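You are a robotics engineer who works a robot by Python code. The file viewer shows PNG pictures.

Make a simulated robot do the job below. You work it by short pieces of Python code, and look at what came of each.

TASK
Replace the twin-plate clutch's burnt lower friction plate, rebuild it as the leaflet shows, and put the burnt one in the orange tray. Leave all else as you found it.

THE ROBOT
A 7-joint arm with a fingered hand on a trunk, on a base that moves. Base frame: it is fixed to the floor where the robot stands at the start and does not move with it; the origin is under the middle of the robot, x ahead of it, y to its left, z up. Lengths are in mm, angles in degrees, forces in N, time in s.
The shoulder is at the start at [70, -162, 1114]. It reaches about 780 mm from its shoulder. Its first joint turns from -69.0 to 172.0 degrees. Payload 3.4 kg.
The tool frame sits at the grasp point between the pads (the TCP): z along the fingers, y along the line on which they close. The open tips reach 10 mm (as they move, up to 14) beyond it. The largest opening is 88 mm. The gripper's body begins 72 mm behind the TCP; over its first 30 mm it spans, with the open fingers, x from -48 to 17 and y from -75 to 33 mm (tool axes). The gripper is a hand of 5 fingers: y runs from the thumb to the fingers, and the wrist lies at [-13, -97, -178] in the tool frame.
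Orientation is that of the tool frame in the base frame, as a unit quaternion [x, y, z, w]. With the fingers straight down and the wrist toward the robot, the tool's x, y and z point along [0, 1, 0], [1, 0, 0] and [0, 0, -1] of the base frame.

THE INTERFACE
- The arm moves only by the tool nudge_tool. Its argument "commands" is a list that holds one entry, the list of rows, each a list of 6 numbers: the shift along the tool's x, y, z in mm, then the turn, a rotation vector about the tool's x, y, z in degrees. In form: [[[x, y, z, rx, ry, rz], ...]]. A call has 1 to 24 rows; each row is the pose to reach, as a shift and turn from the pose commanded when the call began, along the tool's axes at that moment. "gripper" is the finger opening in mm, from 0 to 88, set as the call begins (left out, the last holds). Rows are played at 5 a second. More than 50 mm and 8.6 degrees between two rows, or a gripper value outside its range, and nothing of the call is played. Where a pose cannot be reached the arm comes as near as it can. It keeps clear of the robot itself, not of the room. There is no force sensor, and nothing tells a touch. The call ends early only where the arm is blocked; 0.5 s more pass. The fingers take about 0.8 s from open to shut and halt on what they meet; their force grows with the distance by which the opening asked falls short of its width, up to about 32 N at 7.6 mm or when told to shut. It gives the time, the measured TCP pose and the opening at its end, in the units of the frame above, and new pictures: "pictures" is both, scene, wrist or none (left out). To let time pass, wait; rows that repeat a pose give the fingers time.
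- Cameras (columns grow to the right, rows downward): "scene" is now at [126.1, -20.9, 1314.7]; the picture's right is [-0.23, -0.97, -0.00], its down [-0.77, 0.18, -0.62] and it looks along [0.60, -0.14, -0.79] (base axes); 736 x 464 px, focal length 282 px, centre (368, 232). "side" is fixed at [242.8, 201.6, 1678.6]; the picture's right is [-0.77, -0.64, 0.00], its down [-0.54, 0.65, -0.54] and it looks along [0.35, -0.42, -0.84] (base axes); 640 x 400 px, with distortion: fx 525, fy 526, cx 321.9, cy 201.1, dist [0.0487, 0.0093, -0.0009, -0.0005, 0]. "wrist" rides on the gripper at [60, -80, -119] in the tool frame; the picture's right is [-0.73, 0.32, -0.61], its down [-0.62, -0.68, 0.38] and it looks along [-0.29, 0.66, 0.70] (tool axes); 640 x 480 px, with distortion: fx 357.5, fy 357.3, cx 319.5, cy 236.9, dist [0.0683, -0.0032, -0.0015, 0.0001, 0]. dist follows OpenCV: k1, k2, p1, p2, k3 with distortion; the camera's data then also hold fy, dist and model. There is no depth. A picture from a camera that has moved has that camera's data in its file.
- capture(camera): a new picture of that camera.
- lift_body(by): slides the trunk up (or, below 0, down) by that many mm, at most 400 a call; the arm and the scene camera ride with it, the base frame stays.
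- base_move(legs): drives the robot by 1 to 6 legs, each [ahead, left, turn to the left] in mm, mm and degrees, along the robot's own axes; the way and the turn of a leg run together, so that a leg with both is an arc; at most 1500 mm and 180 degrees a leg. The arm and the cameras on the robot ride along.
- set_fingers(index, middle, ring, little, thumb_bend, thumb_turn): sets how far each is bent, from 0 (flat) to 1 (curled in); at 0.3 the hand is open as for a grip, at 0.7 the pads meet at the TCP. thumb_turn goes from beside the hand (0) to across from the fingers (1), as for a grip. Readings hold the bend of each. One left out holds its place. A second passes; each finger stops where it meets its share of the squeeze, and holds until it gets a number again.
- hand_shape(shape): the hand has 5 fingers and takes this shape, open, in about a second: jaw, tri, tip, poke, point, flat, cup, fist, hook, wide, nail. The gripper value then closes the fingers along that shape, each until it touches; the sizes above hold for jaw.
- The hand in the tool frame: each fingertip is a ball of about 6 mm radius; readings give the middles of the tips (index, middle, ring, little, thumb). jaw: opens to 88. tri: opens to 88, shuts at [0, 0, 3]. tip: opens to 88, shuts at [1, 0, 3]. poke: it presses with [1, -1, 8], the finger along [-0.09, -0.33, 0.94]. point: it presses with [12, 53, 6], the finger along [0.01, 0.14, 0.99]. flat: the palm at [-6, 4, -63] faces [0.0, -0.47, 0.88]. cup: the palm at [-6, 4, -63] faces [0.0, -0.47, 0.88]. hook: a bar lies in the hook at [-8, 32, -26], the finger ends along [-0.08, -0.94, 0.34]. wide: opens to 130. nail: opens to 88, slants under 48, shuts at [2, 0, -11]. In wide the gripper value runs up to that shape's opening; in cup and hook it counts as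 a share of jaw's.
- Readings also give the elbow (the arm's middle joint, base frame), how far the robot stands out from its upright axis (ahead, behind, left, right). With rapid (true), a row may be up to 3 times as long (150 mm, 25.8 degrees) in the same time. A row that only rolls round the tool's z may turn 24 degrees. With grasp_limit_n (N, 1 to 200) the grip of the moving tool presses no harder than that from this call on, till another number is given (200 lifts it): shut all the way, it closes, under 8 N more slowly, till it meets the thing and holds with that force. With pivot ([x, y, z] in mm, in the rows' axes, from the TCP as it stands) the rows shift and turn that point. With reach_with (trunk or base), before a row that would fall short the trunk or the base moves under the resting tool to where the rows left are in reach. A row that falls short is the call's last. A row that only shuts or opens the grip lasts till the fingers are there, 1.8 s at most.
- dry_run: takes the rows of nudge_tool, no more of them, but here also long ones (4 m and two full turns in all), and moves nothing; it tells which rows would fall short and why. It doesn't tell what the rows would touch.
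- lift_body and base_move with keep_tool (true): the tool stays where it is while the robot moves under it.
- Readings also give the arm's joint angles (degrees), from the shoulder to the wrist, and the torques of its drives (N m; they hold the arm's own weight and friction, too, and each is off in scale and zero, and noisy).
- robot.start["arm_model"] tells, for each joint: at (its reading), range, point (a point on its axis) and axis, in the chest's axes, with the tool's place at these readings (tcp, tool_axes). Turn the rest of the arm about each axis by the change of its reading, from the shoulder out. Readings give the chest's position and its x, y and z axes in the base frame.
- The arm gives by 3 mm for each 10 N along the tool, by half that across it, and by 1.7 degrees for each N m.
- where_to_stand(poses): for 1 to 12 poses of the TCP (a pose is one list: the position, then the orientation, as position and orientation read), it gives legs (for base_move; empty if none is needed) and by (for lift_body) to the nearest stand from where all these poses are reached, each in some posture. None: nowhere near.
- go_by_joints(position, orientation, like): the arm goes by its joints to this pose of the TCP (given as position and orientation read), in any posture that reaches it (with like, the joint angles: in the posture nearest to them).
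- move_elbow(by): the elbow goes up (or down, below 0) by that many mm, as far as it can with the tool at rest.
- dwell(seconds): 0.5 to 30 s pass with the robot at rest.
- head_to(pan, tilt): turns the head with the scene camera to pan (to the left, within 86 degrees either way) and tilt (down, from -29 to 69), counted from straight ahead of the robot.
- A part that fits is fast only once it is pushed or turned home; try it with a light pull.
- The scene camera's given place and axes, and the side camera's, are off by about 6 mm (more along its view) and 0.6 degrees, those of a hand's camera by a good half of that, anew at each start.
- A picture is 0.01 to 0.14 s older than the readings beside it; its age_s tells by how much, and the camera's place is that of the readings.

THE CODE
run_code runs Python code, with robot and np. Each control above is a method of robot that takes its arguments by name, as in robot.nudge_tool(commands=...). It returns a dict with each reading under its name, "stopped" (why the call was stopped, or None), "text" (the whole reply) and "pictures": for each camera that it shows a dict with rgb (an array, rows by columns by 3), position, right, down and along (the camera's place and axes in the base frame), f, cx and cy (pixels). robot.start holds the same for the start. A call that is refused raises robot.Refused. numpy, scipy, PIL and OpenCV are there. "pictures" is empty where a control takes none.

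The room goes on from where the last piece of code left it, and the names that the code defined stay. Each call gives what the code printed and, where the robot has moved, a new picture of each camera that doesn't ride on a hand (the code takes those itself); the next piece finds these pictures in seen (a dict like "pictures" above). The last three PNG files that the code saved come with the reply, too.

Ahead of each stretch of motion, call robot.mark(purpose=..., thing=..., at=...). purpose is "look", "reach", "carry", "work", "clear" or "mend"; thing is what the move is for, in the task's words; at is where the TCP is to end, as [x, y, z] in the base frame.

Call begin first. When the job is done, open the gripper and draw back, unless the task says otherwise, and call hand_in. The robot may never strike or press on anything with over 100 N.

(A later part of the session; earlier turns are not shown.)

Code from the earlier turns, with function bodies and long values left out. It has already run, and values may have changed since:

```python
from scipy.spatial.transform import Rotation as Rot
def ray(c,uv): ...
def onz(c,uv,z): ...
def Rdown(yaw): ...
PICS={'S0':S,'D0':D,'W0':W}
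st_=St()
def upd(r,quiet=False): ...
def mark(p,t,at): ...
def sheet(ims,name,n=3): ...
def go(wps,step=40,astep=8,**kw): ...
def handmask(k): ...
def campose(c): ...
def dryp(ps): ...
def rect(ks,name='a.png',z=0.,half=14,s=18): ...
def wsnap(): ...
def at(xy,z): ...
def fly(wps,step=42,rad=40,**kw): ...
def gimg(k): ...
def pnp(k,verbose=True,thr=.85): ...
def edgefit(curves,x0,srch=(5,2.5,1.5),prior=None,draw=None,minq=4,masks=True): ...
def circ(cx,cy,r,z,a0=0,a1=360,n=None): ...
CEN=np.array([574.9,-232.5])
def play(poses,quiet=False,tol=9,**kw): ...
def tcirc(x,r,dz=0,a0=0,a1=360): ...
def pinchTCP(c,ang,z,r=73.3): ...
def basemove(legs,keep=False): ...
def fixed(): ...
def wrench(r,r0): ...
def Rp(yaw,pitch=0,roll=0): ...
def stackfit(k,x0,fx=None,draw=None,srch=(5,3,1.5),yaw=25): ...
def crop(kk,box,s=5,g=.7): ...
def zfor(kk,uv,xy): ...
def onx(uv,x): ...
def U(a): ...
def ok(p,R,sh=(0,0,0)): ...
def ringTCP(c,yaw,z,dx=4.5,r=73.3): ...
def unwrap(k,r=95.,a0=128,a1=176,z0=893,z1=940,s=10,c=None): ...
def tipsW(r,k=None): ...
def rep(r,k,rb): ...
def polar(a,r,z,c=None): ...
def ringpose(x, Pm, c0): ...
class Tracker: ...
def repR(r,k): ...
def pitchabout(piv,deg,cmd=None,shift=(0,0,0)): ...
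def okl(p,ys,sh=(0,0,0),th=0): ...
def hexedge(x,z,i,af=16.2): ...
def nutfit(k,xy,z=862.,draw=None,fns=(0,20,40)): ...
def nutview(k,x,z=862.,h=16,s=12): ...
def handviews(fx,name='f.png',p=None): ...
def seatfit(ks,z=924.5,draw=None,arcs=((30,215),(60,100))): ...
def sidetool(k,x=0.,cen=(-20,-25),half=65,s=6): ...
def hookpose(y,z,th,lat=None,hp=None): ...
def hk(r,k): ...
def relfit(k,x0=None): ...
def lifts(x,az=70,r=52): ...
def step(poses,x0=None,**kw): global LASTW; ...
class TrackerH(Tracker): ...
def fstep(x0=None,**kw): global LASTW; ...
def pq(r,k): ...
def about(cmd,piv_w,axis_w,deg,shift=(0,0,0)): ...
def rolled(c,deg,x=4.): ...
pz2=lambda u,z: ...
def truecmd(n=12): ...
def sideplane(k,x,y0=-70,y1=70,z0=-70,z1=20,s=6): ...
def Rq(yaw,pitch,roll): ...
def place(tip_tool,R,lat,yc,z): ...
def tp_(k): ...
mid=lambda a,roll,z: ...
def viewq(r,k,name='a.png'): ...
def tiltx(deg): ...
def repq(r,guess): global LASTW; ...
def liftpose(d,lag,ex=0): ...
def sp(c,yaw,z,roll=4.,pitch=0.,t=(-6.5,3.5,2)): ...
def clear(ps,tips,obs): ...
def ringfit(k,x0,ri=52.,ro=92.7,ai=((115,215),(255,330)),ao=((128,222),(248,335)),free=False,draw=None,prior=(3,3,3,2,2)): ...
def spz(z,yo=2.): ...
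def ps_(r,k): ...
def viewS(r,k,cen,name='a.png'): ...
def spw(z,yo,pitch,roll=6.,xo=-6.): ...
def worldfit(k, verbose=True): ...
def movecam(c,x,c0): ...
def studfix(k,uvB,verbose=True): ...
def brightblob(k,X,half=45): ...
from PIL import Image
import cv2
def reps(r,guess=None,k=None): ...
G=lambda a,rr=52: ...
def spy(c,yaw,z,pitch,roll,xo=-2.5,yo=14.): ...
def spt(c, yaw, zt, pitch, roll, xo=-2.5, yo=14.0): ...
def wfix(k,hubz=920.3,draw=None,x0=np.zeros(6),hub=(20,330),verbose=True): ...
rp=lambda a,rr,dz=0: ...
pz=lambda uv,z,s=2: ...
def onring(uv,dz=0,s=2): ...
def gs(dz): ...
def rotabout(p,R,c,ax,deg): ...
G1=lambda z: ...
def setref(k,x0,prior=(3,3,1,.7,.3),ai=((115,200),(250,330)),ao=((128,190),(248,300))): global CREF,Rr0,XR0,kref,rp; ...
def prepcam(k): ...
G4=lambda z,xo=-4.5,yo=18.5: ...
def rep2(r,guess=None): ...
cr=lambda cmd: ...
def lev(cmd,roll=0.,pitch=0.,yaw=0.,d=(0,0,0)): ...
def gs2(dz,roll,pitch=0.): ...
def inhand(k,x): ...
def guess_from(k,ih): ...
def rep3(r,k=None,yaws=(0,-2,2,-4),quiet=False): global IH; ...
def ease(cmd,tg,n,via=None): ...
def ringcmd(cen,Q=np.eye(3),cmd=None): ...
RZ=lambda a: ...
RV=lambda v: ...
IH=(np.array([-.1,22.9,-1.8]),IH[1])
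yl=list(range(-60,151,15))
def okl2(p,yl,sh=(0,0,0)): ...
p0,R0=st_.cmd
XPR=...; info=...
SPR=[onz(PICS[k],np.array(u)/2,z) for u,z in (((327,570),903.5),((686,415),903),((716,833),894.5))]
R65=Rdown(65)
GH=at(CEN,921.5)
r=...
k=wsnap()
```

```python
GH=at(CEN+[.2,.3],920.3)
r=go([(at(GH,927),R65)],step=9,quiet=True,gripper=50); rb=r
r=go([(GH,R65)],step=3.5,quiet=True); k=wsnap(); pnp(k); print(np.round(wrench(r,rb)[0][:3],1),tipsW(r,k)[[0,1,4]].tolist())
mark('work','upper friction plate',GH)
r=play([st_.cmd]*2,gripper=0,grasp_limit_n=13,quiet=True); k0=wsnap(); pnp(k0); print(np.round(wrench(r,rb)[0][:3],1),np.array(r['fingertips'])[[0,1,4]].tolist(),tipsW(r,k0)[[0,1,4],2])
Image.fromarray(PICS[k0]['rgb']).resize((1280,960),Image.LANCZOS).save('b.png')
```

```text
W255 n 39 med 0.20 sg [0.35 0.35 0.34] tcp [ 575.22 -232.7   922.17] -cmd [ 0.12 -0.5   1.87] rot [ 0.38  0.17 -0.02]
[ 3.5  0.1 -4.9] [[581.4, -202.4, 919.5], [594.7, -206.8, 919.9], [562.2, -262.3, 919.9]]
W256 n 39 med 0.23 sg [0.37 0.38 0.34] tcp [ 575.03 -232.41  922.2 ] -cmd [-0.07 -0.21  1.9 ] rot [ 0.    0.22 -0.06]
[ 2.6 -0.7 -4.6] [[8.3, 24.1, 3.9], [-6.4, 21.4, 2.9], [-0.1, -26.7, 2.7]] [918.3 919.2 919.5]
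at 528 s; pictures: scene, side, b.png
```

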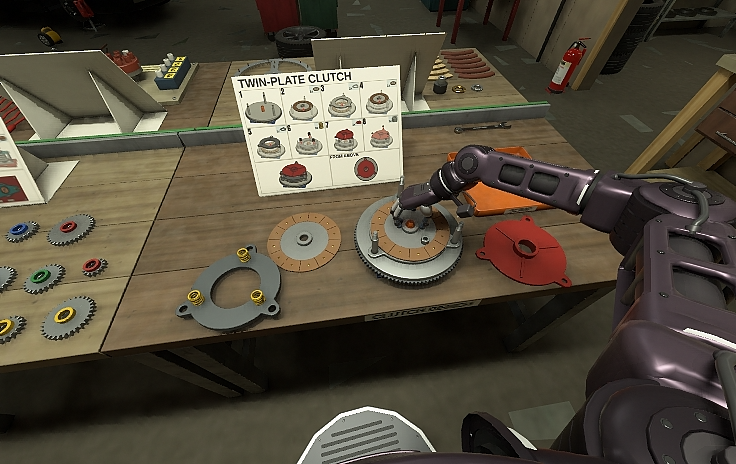

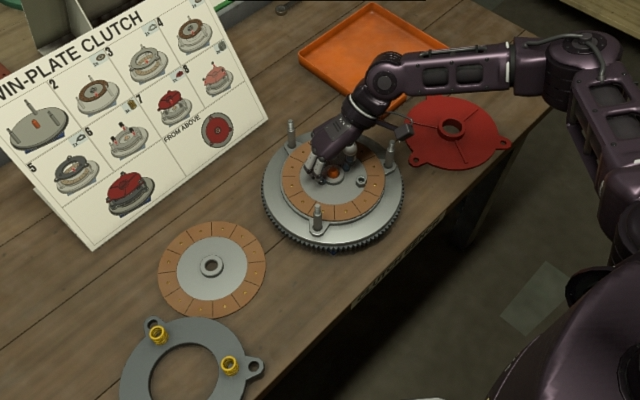

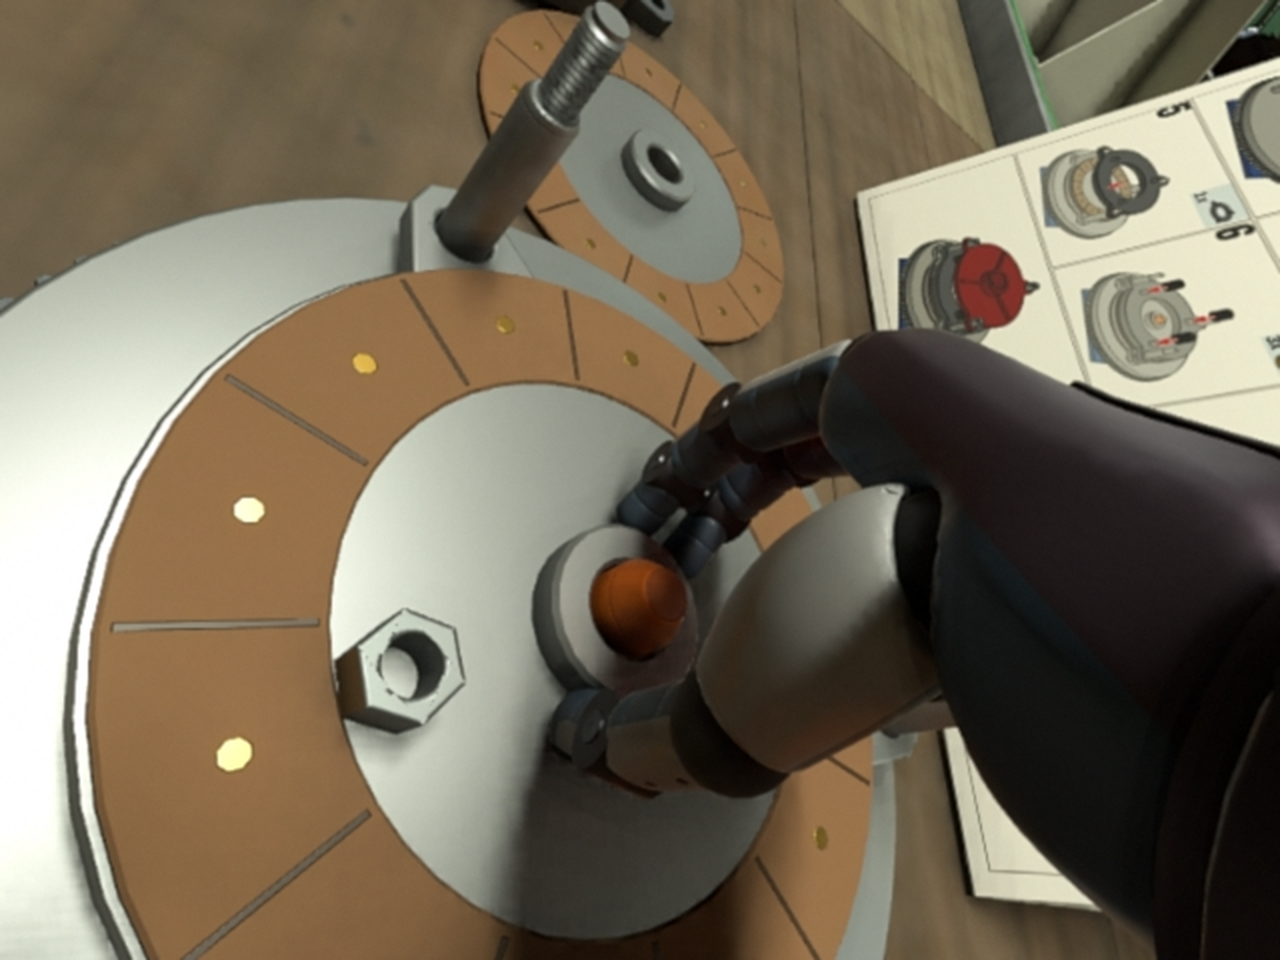

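```python
def platetrack(k,cen,z,uvs):
    c=PICS[k]; P=[onz(c,np.array(u,float)/2,z) for u in uvs]; T=Tracker(k,P,at(cen,z)); T.hand=campose(c); return T
def platerep(T,r,k=None,verbose=True):
    """plate motion relative to the hand since the reference picture"""
    k=k or wsnap(); p,R=campose(PICS[k]); p0,R0=T.hand; Q=R@R0.T
    best=None
    for dz in (0,-2,-5):
        g=np.r_[p+Q@(T.c0-p0)-T.c0+[0,0,dz],np.degrees(Rot.from_matrix(Q).as_rotvec())]; x,e=T.fit(k,g)
        if best is None or e<best[0]: best=(e,T.x.copy())
        if e<.1: break
    e,x=best; T.x=x; Qp=Rot.from_rotvec(np.radians(x[3:])).as_matrix()
    cen=T.c0+x[:3]; dt=R.T@(cen-p)-R0.T@(T.c0-p0); dr=np.degrees(Rot.from_matrix(R.T@Qp@R0).as_rotvec())
    T.cen=cen; T.n=Qp[:,2]; T.ct=R.T@(cen-p)
    if verbose: print(k,'e',e,'plate centre',np.round(cen,1),'normal',np.round(np.degrees(T.n[:2]),1),'| slip in tool',np.round(dt,1),'turn',np.round(dr,1),'tips',np.array(r['fingertips'])[[0,1,4]].tolist(),'t',r['time'])
    return k
TP=platetrack(k0,CEN,912.3,[(364,363),(248,510),(233,754),(505,324),(630,358),(821,838),(467,384),(366,464),(318,622),(368,815),(112,627),(228,377),(404,281),(577,378),(566,292),(755,860),(500,940)])
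mark('carry','upper friction plate',at(CEN,995))
r=go([(at(GH,934),R65)],step=3,quiet=True); k=platerep(TP,r); print(np.round(wrench(r,rb)[0][:3],1))
Image.fromarray(PICS[k]['rgb']).resize((1280,960),Image.LANCZOS).save('b.png')
```

```text
W257 e 0.101 plate centre [ 575.  -231.7  921.3] normal [-2.5  1.5] | slip in tool [-0.1  0.4  1. ] turn [ 0.5 -3.  -1. ] tips [[8.3, 21.8, 4.6], [-6.7, 21.4, 2.5], [-0.2, -23.2, 1.8]] t 529.5
[ 1.6 -2.4  2.8]
at 530 s; pictures: scene, side, b.png
```

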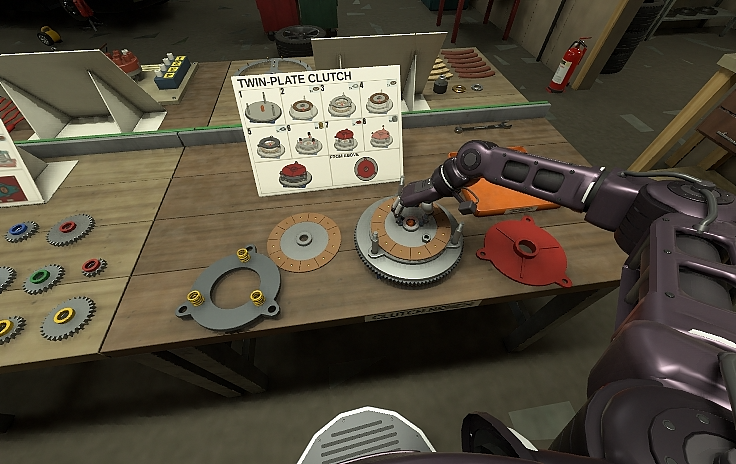

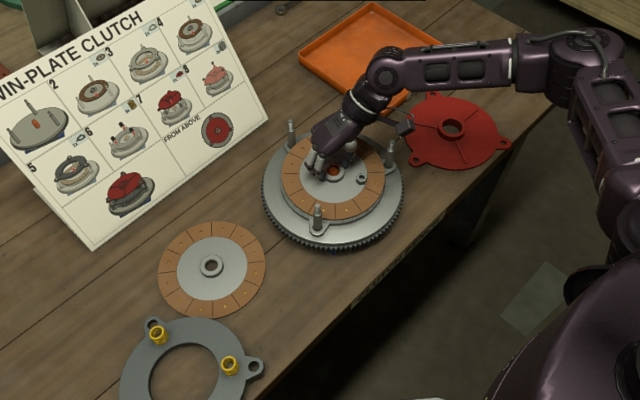

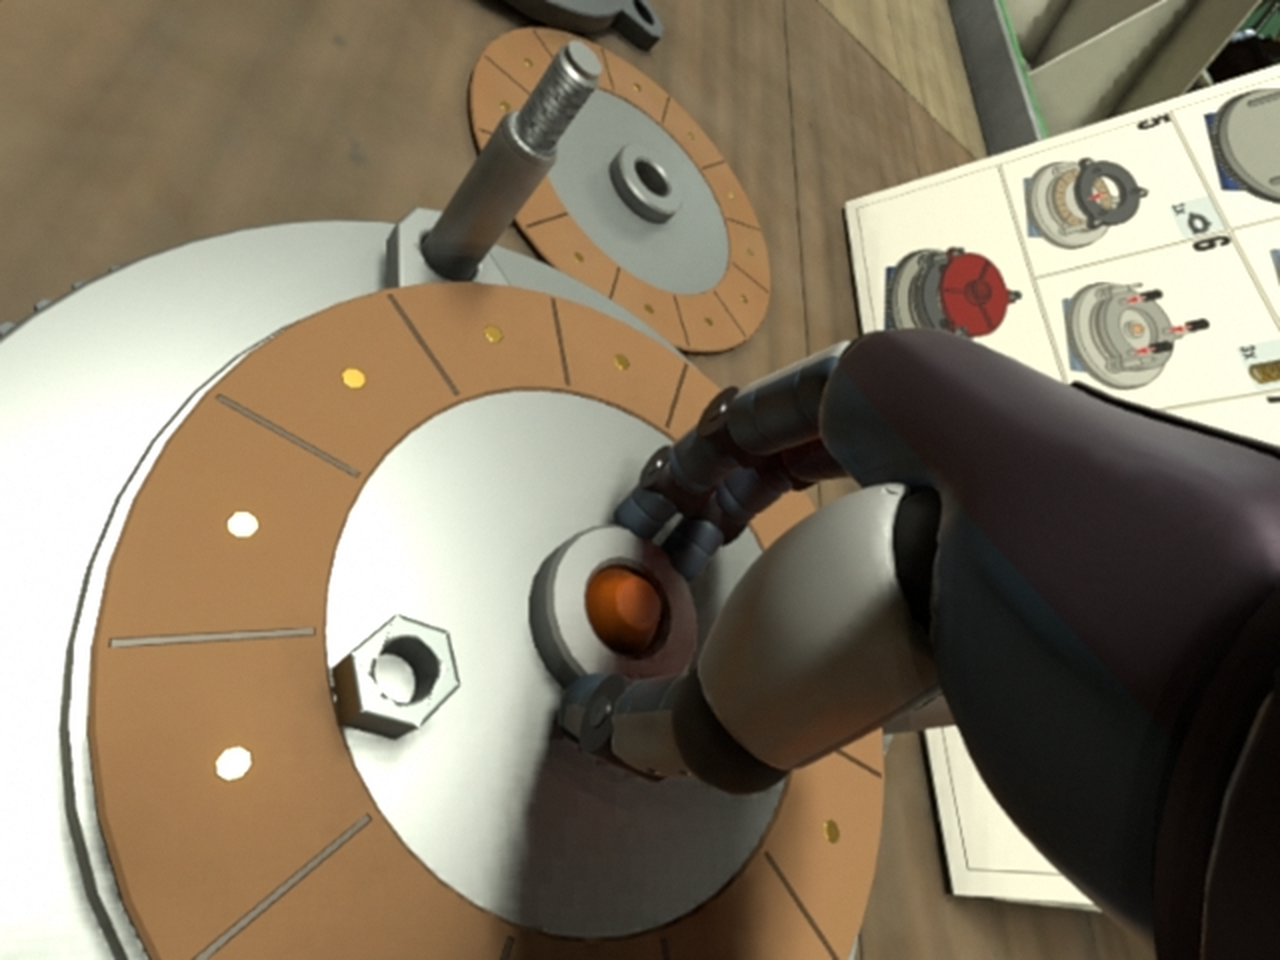

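```python
r=go([(at(GH,955),R65)],step=4.3,quiet=True); k=platerep(TP,r); print(np.round(wrench(r,rb)[0][:3],1))
Image.fromarray(PICS[k]['rgb']).resize((1280,960),Image.LANCZOS).save('b.png')
```

```text
W258 e 0.405 plate centre [ 574.4 -232.6  942.3] normal [-10.1  -6.4] | slip in tool [0.5 0.5 3.2] turn [-9.9 -6.3  2. ] tips [[7.6, 5.5, 3.9], [-8.6, 5.5, 3.6], [-0.5, -6.9, 3.1]] t 531.0
[ 4.8 -0.6 -2.4]
at 531 s; pictures: scene, side, b.png
```

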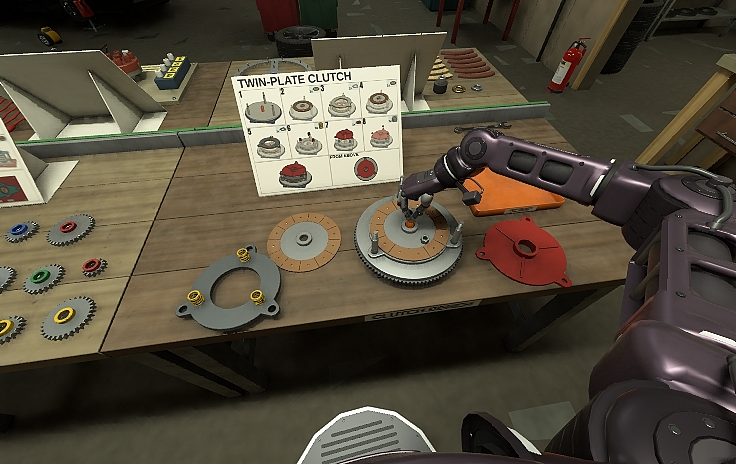

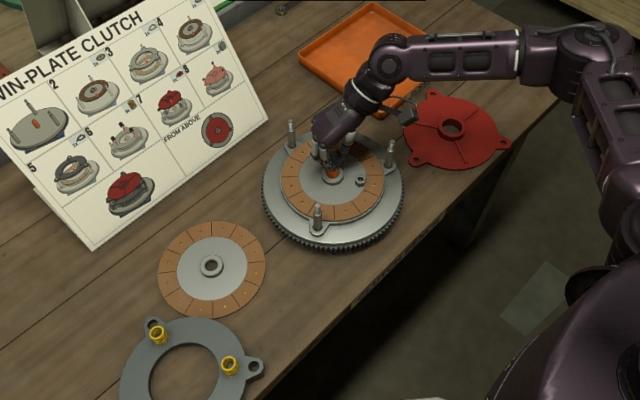

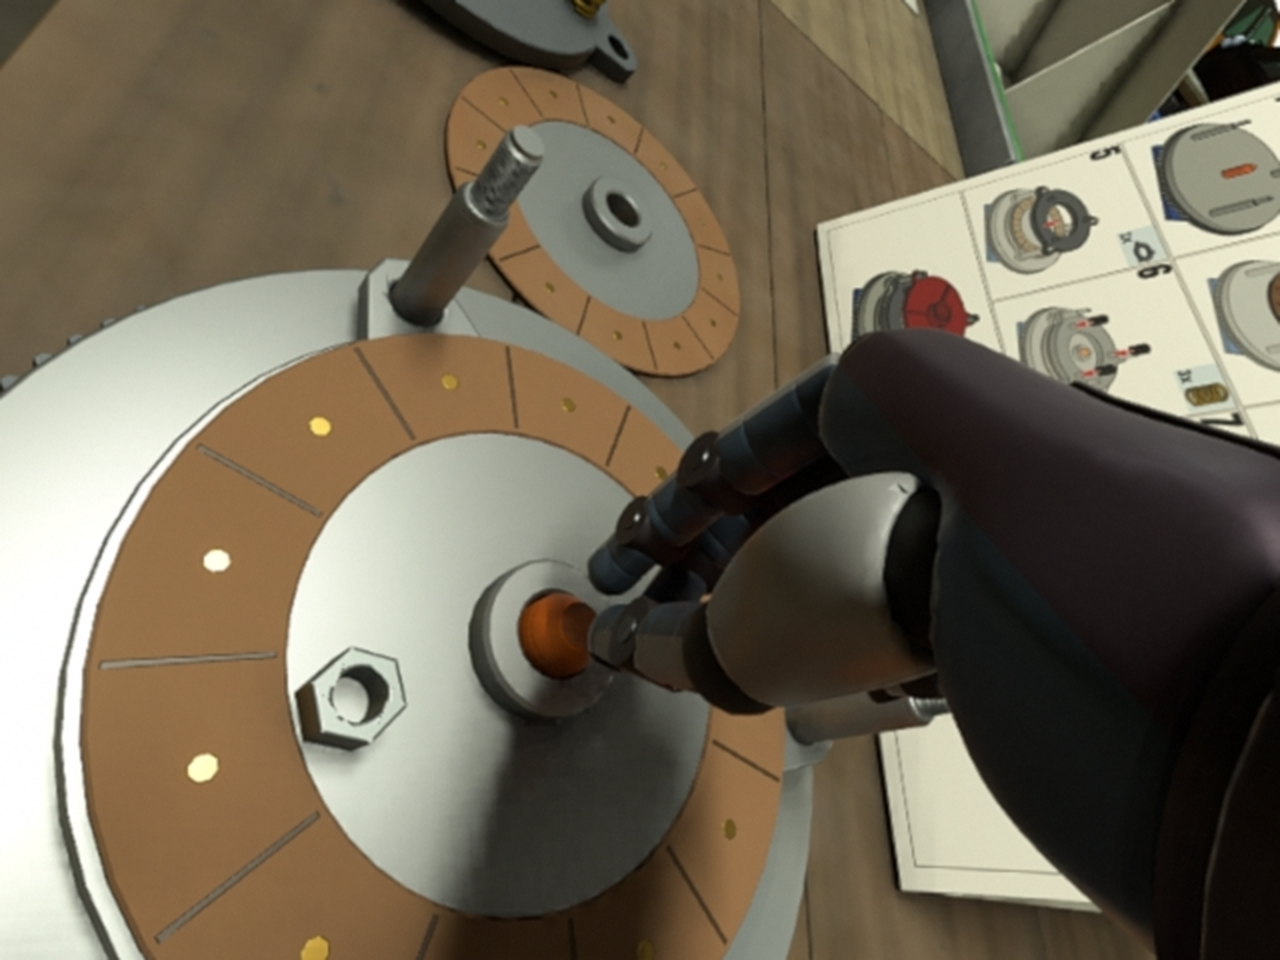

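```python
k=wsnap(); pnp(k); x0=onz(PICS[k],np.array([358,695])/2,924.3); print(x0)
x,sc=nutfit(k,x0[:2],924.3); print(x,sc); sheet([nutview(k,x,924.3)],'a.png',1)
print([np.round(np.linalg.norm(onz(PICS[k],np.array(u)/2,896.3)[:2]-CEN[:2]),1) for u in [(50,372),(150,305),(300,270),(810,800)]])
print(dryp([(at(polar(195,113,0),908),Rdown(100))]))
```

```text
W259 n 48 med 0.22 sg [0.34 0.34 0.28] tcp [ 574.9  -234.13  955.31] -cmd [-0.2  -1.93  0.31] rot [ 0.28  0.15 -0.  ]
[ 528.33 -252.26  924.3 ]
[ 528.7 -251.9   10. ] 2.97
[np.float64(121.9), np.float64(124.0), np.float64(123.6), np.float64(122.2)]
every row is in reach
fingertips at the last pose, as now bent (base frame): [[457.0, -258.0, 904.0], [473.0, -256.0, 904.0], [487.0, -265.0, 954.0], [497.0, -265.0, 960.0], [467.0, -269.0, 905.0]]
at 531 s; pictures: scene, side, a.png
```

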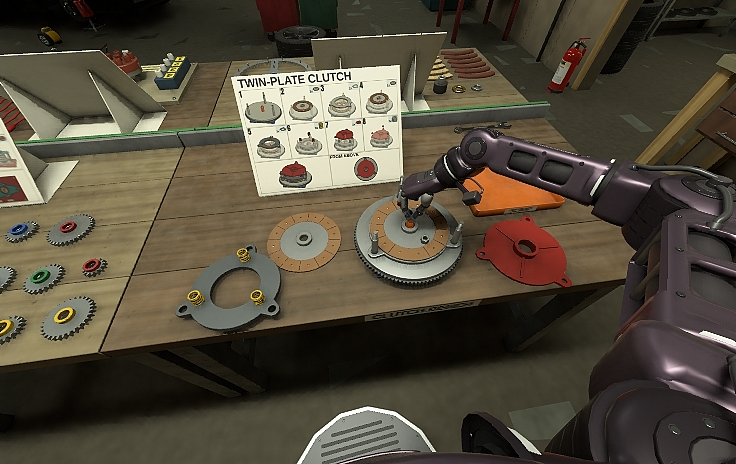

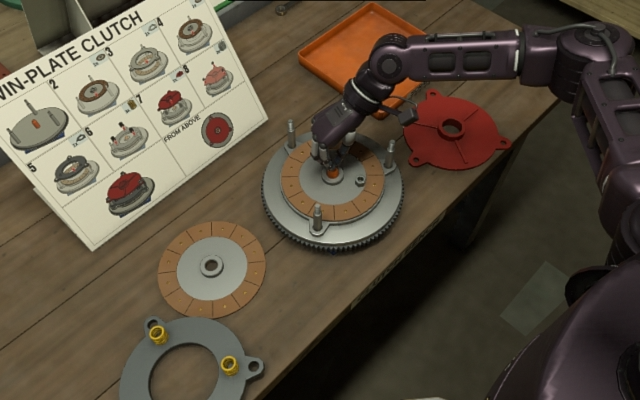

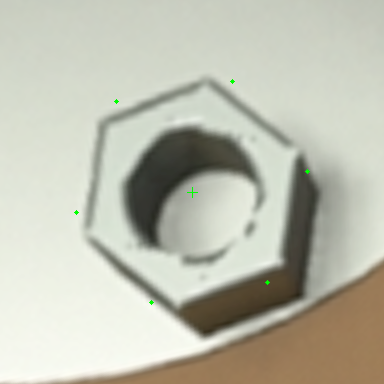

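```python
R82=Rdown(82); N1=np.array([528.7,-251.9])
mark('reach','nut',at(N1,924))
r=fly([(at(N1+[6,3],950),R82),(at(N1,937),R82,13)],gripper=30,grasp_limit_n=6,step=22,rad=12,quiet=True); k=wsnap(); pnp(k); rb=r
d=campose(PICS[k])[0]-st_.cmd[0]; print(np.array(r['fingertips'])[[0,1,4]].tolist())
G=at(N1,924.2)-d
r=go([(G,R82)],step=6.5,quiet=True); print(np.round(wrench(r,rb)[0][:3],1))
r=play([st_.cmd]*3,gripper=9,grasp_limit_n=6,quiet=True); k1=wsnap(); pnp(k1); print(np.array(r['fingertips'])[[0,1,4]].tolist(),r['finger_gap'])
rect([k,k1],'a.png',z=0.,half=22,s=14)
```

```text
W260 n 9 med 0.54 sg [0.49 0.54 0.65] tcp [ 529.01 -252.75  938.06] -cmd [ 0.31 -0.85  1.06] rot [ 0.35  0.07 -0.04]
[[6.6, 21.3, 2.8], [-6.0, 21.3, 4.0], [-0.3, -21.6, 3.7]]
[0.3 0.9 0.1]
W261 n 4 med 0.34 sg [0.53 0.57 0.58] tcp [ 529.12 -251.69  923.93] -cmd [ 0.73 -0.64  0.79] rot [ 0.36  0.1  -0.02]
[[6.4, 8.1, 3.7], [-6.7, 13.2, 1.5], [-0.5, -13.4, 1.6]] 12.7
at 535 s; pictures: scene, side, a.png
```

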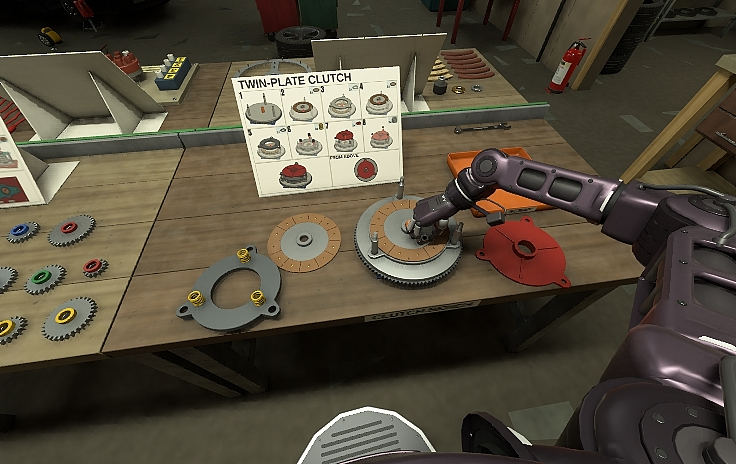

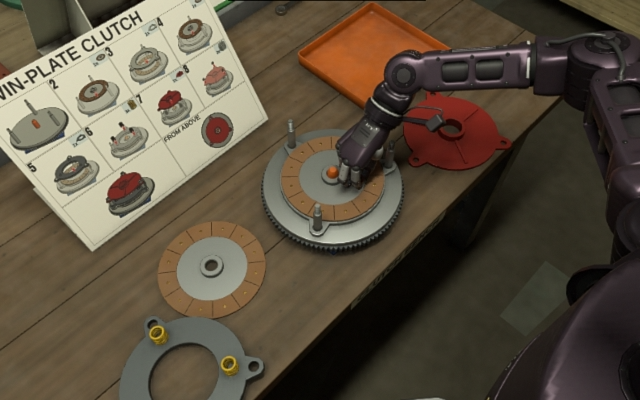

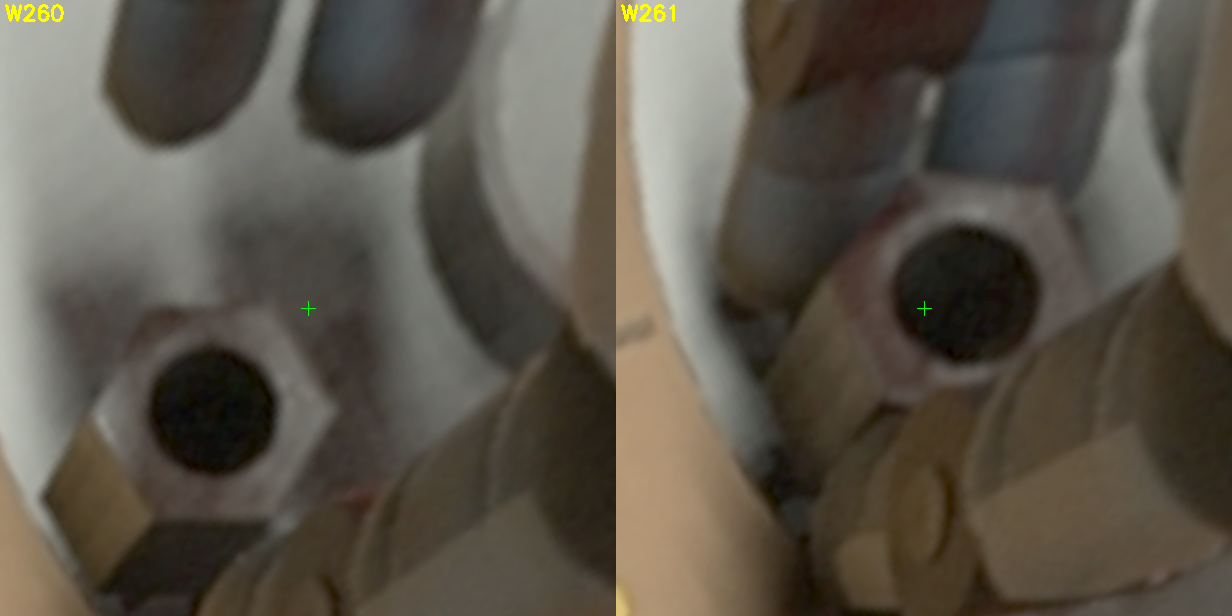

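```python
NR=(at(CEN,0)+110.5*U(172))[:2]; G2=at(NR,908.1)+3*R82[:,0]-1*R82[:,1]-[.7,-.6,.8]
mark('carry','nut',G2); p0=st_.cmd[0].copy()
r=fly([(p0+[0,0,9],R82,9),(p0+[-14,8,17],R82),(at(G2+[6,-3,0],930),R82),(at(G2,914),R82),(G2,R82,4)],step=26,rad=10,quiet=True); k=wsnap(); pnp(k); print(np.round(wrench(r,rb)[0][:3],1),np.array(r['fingertips'])[[0,1,4]].tolist())
Image.fromarray(PICS[k]['rgb']).resize((1280,960),Image.LANCZOS).save('b.png')
```

```text
W262 n 3 med 0.23 sg [0.63 0.62 0.67] tcp [ 461.04 -216.12  906.81] -cmd [-0.63  0.97 -0.49] rot [ 0.49  0.08 -0.16]
[-1.9 -0.3 -1.4] [[7.5, 7.3, 3.5], [-7.6, 11.9, 2.6], [-0.5, -13.7, 3.2]]
at 537 s; pictures: scene, side, b.png
```

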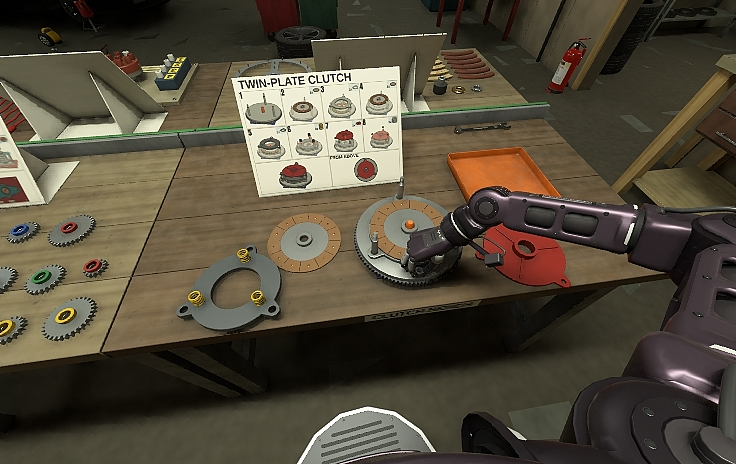

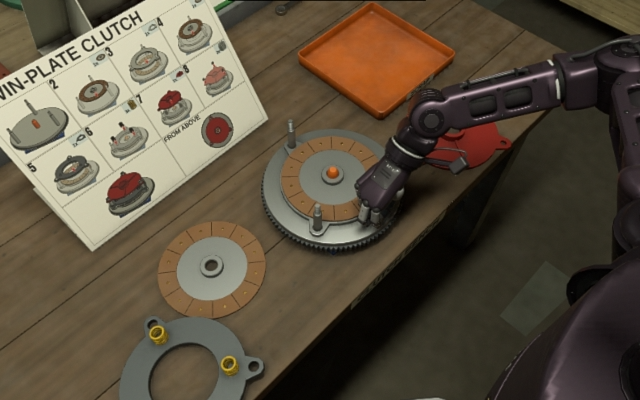

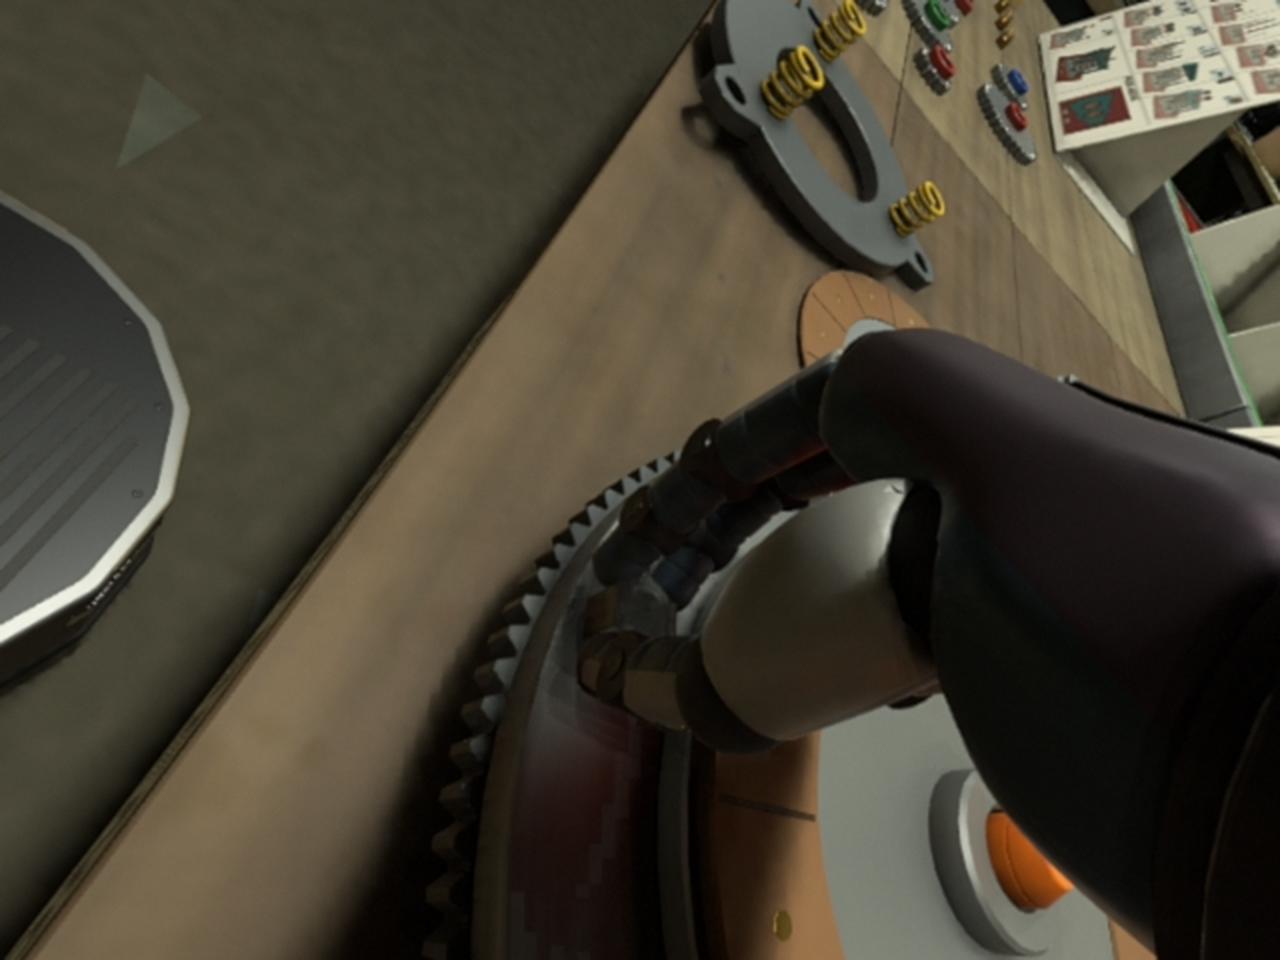

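```python
p0=st_.cmd[0].copy(); mark('clear','nut',at(p0,945))
r=play([st_.cmd]*2,gripper=28,quiet=True); print(np.array(r['fingertips'])[[0,1,4]].tolist())
r=play([(p0+[0,0,8],R82),(p0+[0,0,20],R82)],quiet=True)
RH=Rdown(62); GH=at(CEN+[.2,.5],919.3)
mark('reach','upper friction plate',GH)
r=fly([(p0+[12,-2,42],R82),(at(CEN+[-25,4],958),Rdown(66)),(at(CEN,948),RH),(at(GH,928),RH,10)],gripper=50,grasp_limit_n=16,step=32,rad=14,quiet=True); rb=r
k=wsnap(); pnp(k); print(np.array(r['fingertips'])[[0,1,4]].tolist()); fx=fixed()
d=campose(PICS[k])[0]-st_.cmd[0]; GH=at(CEN,919.3)-d
r=go([(GH,RH)],step=3.5,quiet=True); k=wsnap(); pnp(k); print(np.round(wrench(r,rb)[0][:3],1),tipsW(r,k)[[0,1,4]].tolist())
mark('work','upper friction plate',GH)
r=play([st_.cmd]*6,gripper=0,grasp_limit_n=16,quiet=True); k0=wsnap(); pnp(k0); print(np.round(wrench(r,rb)[0][:3],1),np.array(r['fingertips'])[[0,1,4]].tolist(),tipsW(r,k0)[[0,1,4],2],r['finger_gap'])
Image.fromarray(PICS[k0]['rgb']).resize((1280,960),Image.LANCZOS).save('b.png')
```

```text
[[8.9, 19.7, 4.0], [-6.9, 19.5, 2.4], [0.3, -20.2, 3.0]]
W263 n 43 med 0.18 sg [0.35 0.34 0.34] tcp [ 575.02 -231.84  928.24] -cmd [-0.08  0.16  0.24] rot [ 0.38  0.3  -0.19]
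[[8.1, 31.2, 1.9], [-7.4, 31.7, 2.7], [0.5, -31.7, 2.4]]
W264 n 45 med 0.22 sg [0.34 0.34 0.33] tcp [ 575.44 -231.91  922.39] -cmd [0.46 0.75 3.33] rot [ 0.37  0.21 -0.12]
[-0.6 -0.2 -3. ] [[583.0, -200.6, 920.7], [596.9, -207.4, 919.8], [560.5, -259.2, 919.4]]
W265 n 46 med 0.20 sg [0.33 0.33 0.32] tcp [ 575.2  -233.    922.87] -cmd [ 0.23 -0.34  3.81] rot [ 0.13  0.37 -0.19]
[ 0.9  1.8 -4.5] [[7.6, 24.9, 4.4], [-7.5, 23.2, 3.2], [-0.4, -25.0, 3.5]] [918.5 919.6 919.4] 32.9
at 544 s; pictures: scene, side, b.png
```

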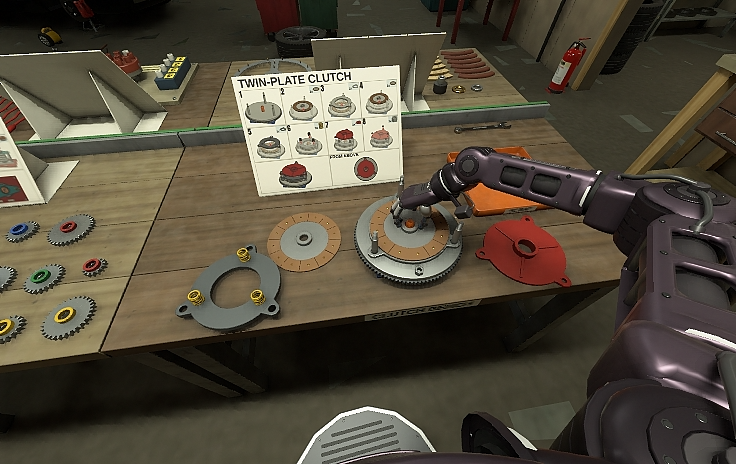

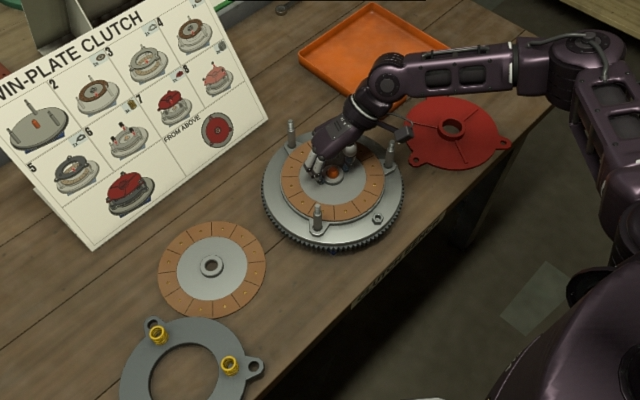

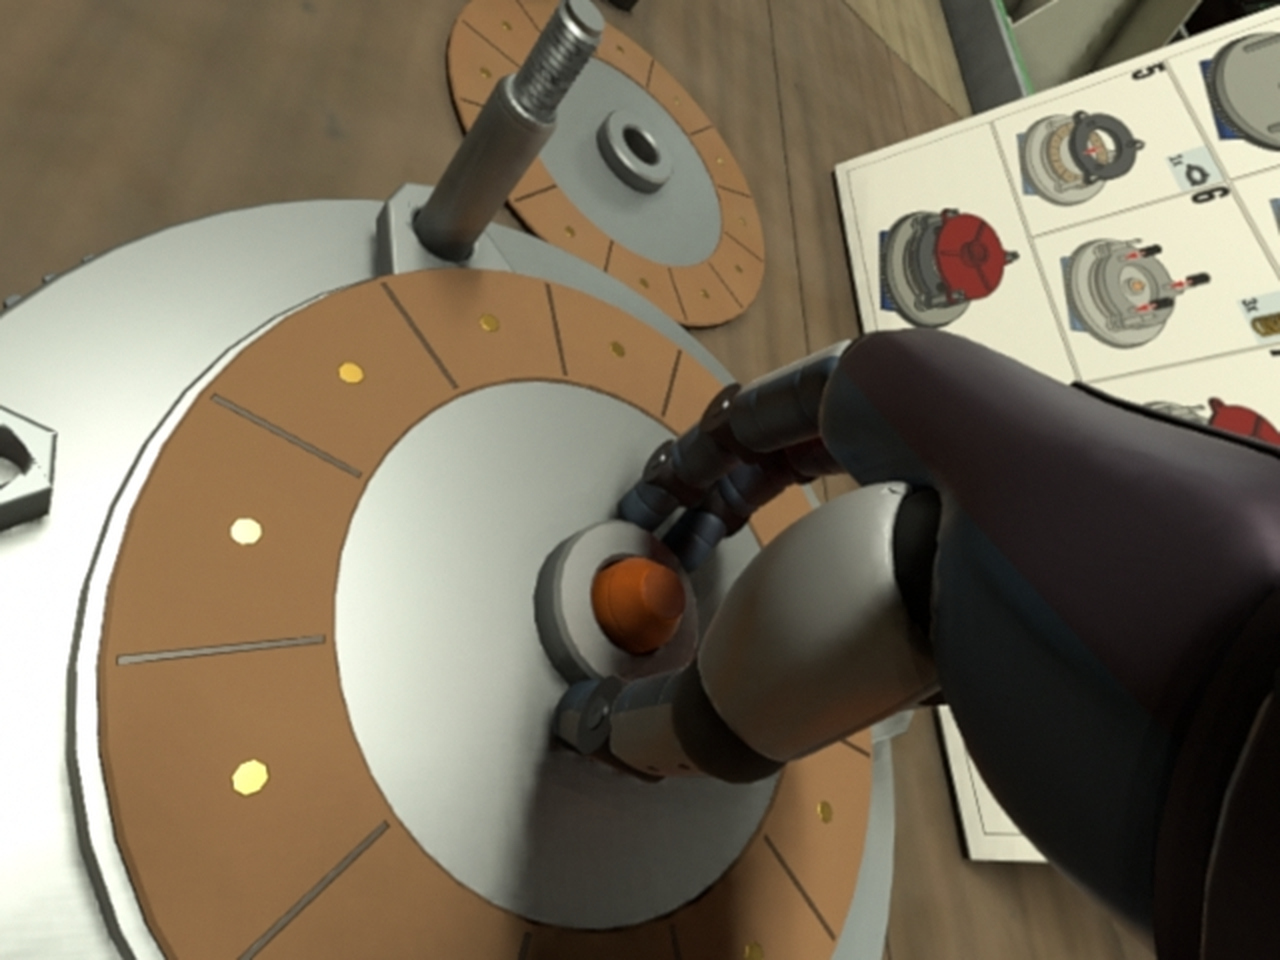

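```python
def plateauto(k,cen,z,rmin=55,rmax=93,n=26):
    """track the plate by corners found on its lining"""
    c=PICS[k]; g=cv2.cvtColor(c['rgb'],cv2.COLOR_RGB2GRAY); H,Wd=g.shape; uu,vv=np.meshgrid(np.arange(Wd),np.arange(H)); v=ray(c,np.c_[uu.ravel(),vv.ravel()].astype(float))
    t=(z-c['position'][2])/np.minimum(v[:,2],-1e-6); X=c['position']+v*t[:,None]; rr=np.linalg.norm(X[:,:2]-np.array(cen)[:2],axis=1).reshape(H,Wd)
    m=((rr>rmin)&(rr<rmax-4)&(handmask(k)>0)).astype('u1'); m[:8]=0; m[-8:]=0; m[:,:8]=0; m[:,-8:]=0
    pts=cv2.goodFeaturesToTrack(cv2.GaussianBlur(g,(0,0),1),n,.02,14,mask=m)[:,0]
    return platetrack(k,cen,z,pts*2)
TP=plateauto(k0,CEN,912.3); print(len(TP.P))
mark('carry','upper friction plate',at(CEN,995))
r=go([(at(GH,929.5),RH)],step=2.6,quiet=True); k=platerep(TP,r); print(np.round(wrench(r,rb)[0][:3],1))
r=upd(robot.dwell(seconds=1.5),True); k=platerep(TP,r); print(np.round(wrench(r,rb)[0][:3],1),r['finger_gap'])
```

```text
26
W266 e 0.062 plate centre [ 575.2 -232.1  916.7] normal [-0.4  0.4] | slip in tool [0.2 0.2 0. ] turn [ 0.5 -0.8  0.7] tips [[7.4, 22.0, 3.7], [-8.2, 21.8, 3.9], [-0.2, -22.0, 3.3]] t 545.6
[1.3 0.3 3.8]
W267 e 0.064 plate centre [ 575.2 -232.1  916.7] normal [-0.6  0.5] | slip in tool [0.2 0.1 0.1] turn [ 0.4 -0.9  0.6] tips [[7.4, 22.0, 3.7], [-8.2, 21.8, 3.9], [-0.2, -22.0, 3.3]] t 547.1
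[-0.3  0.5  4.1] 30.0
at 547 s; pictures: scene, side
```

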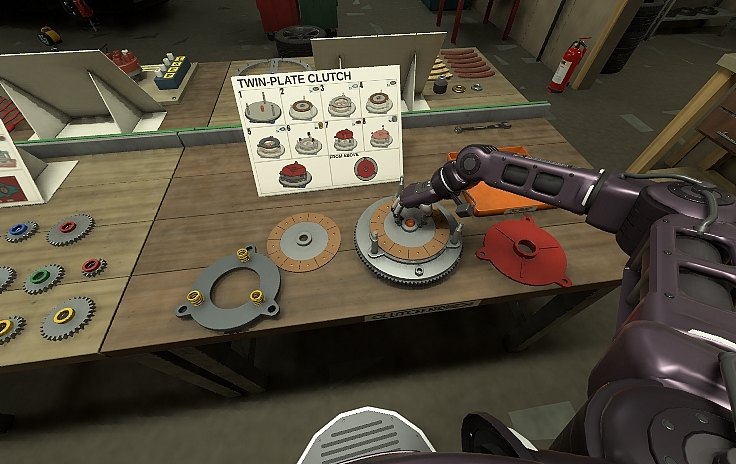

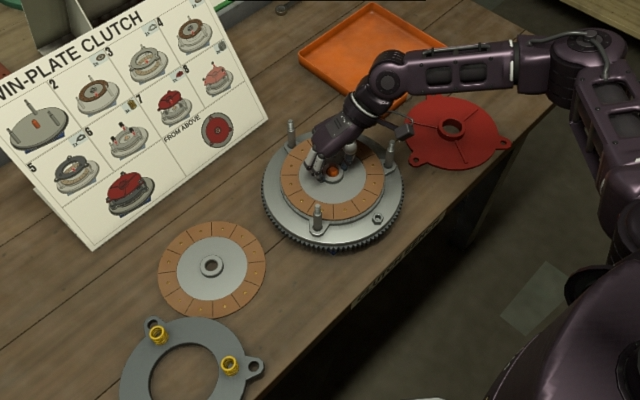

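```python
r=play(ease(st_.cmd,(at(GH,955),RH),8),quiet=True); k=platerep(TP,r)
if np.linalg.norm(TP.ct-TP.hand[1].T@(TP.c0-TP.hand[0]))<1.0 and r['finger_gap']>26:
    r=play(ease(st_.cmd,(at(GH,1000),RH),8),quiet=True); k=platerep(TP,r)
pnp(k); Image.fromarray(PICS[k]['rgb']).resize((1280,960),Image.LANCZOS).save('b.png')
```

```text
W268 e 0.07 plate centre [ 575.6 -233.2  942.4] normal [-1.1  0.8] | slip in tool [0.1 0.3 0.4] turn [ 0.4 -1.4  0. ] tips [[7.4, 22.0, 3.7], [-8.2, 21.8, 3.9], [0.2, -22.1, 3.0]] t 549.1
W269 e 0.081 plate centre [ 574.5 -231.   989.2] normal [-1.   0.7] | slip in tool [0.2 0.3 0.4] turn [ 0.4 -1.3 -0. ] tips [[7.4, 22.0, 3.7], [-8.2, 21.8, 3.9], [0.2, -22.1, 3.0]] t 551.1
W269 n 55 med 0.28 sg [0.42 0.38 0.26] tcp [ 575.25 -233.36  999.77] -cmd [ 0.27 -0.7  -0.23] rot [ 0.41  0.37 -0.16]
at 551 s; pictures: scene, side, b.png
```

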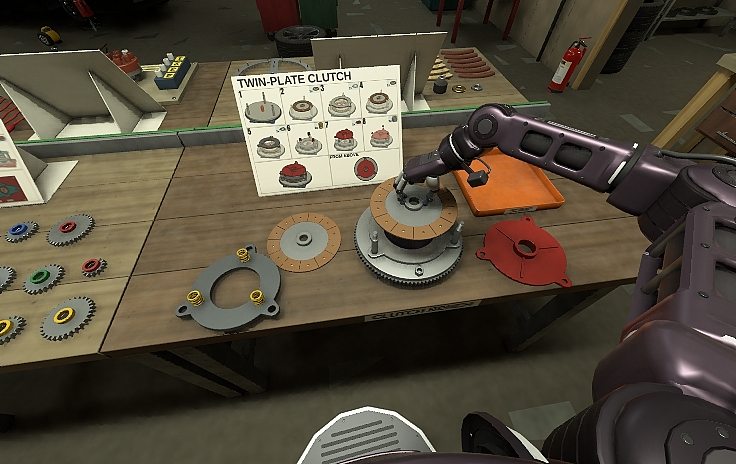

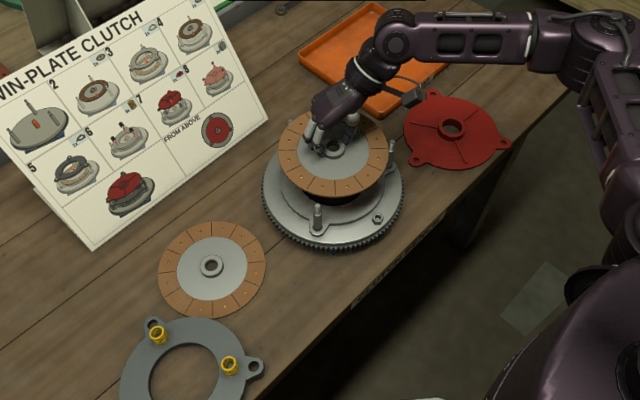

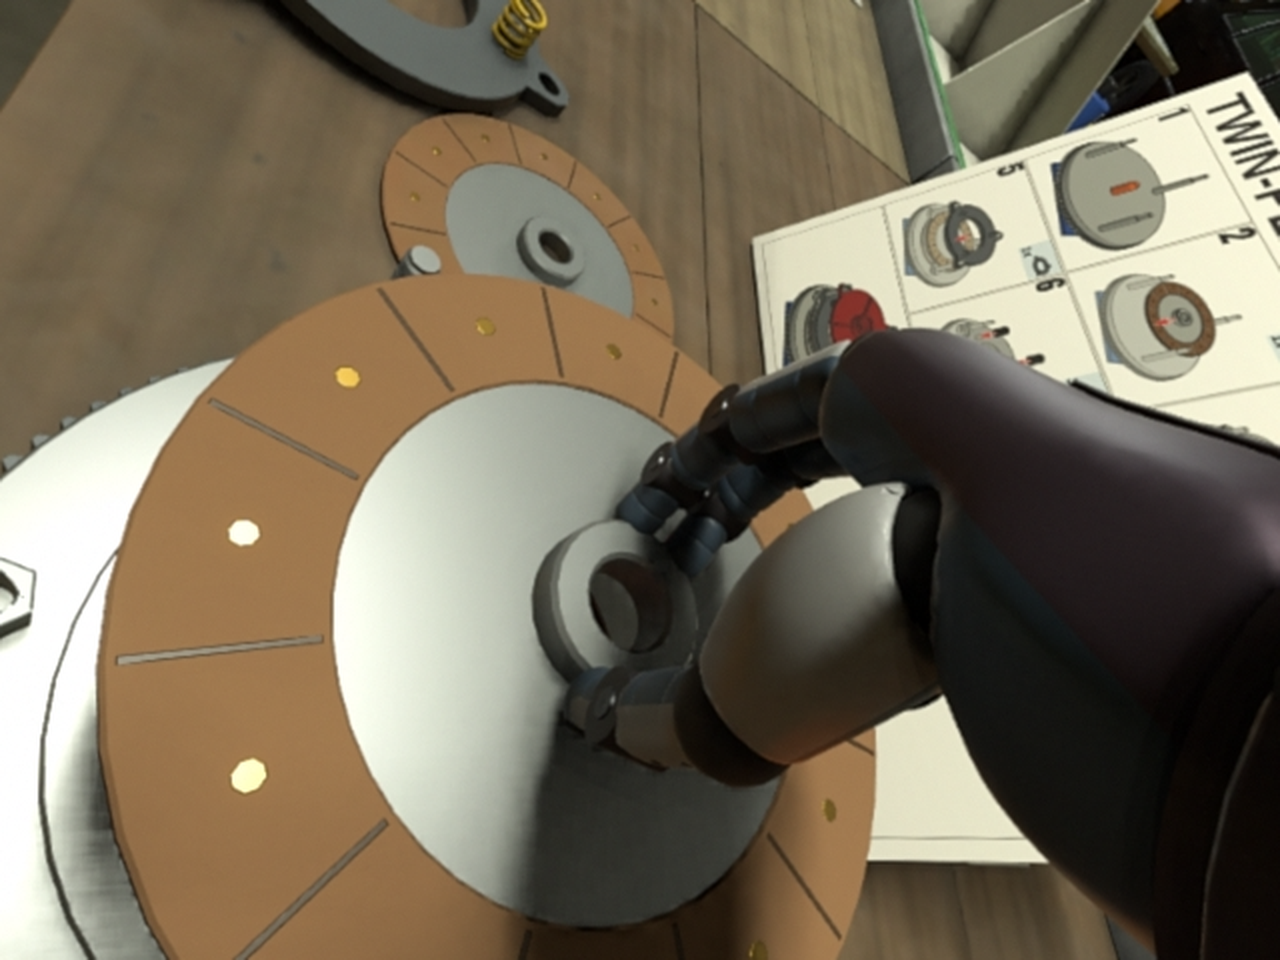

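```python
fx=fixed(); pnp(fx[1],False)
cur=[(kk,lambda x:circ(x[0],x[1],x[3],x[2],0,355)) for kk in fx]
xc,info=edgefit(cur,[485,-503,874,27],srch=(3,2,1.2),prior=[5,5,1,1.5],draw=('a.png',600),minq=2); print(xc,info)
COV=xc[:2].copy()
```

```text
[ 483.11 -497.02  873.23   23.67] 59:0.33 55:0.24
at 551 s; pictures: a.png
```

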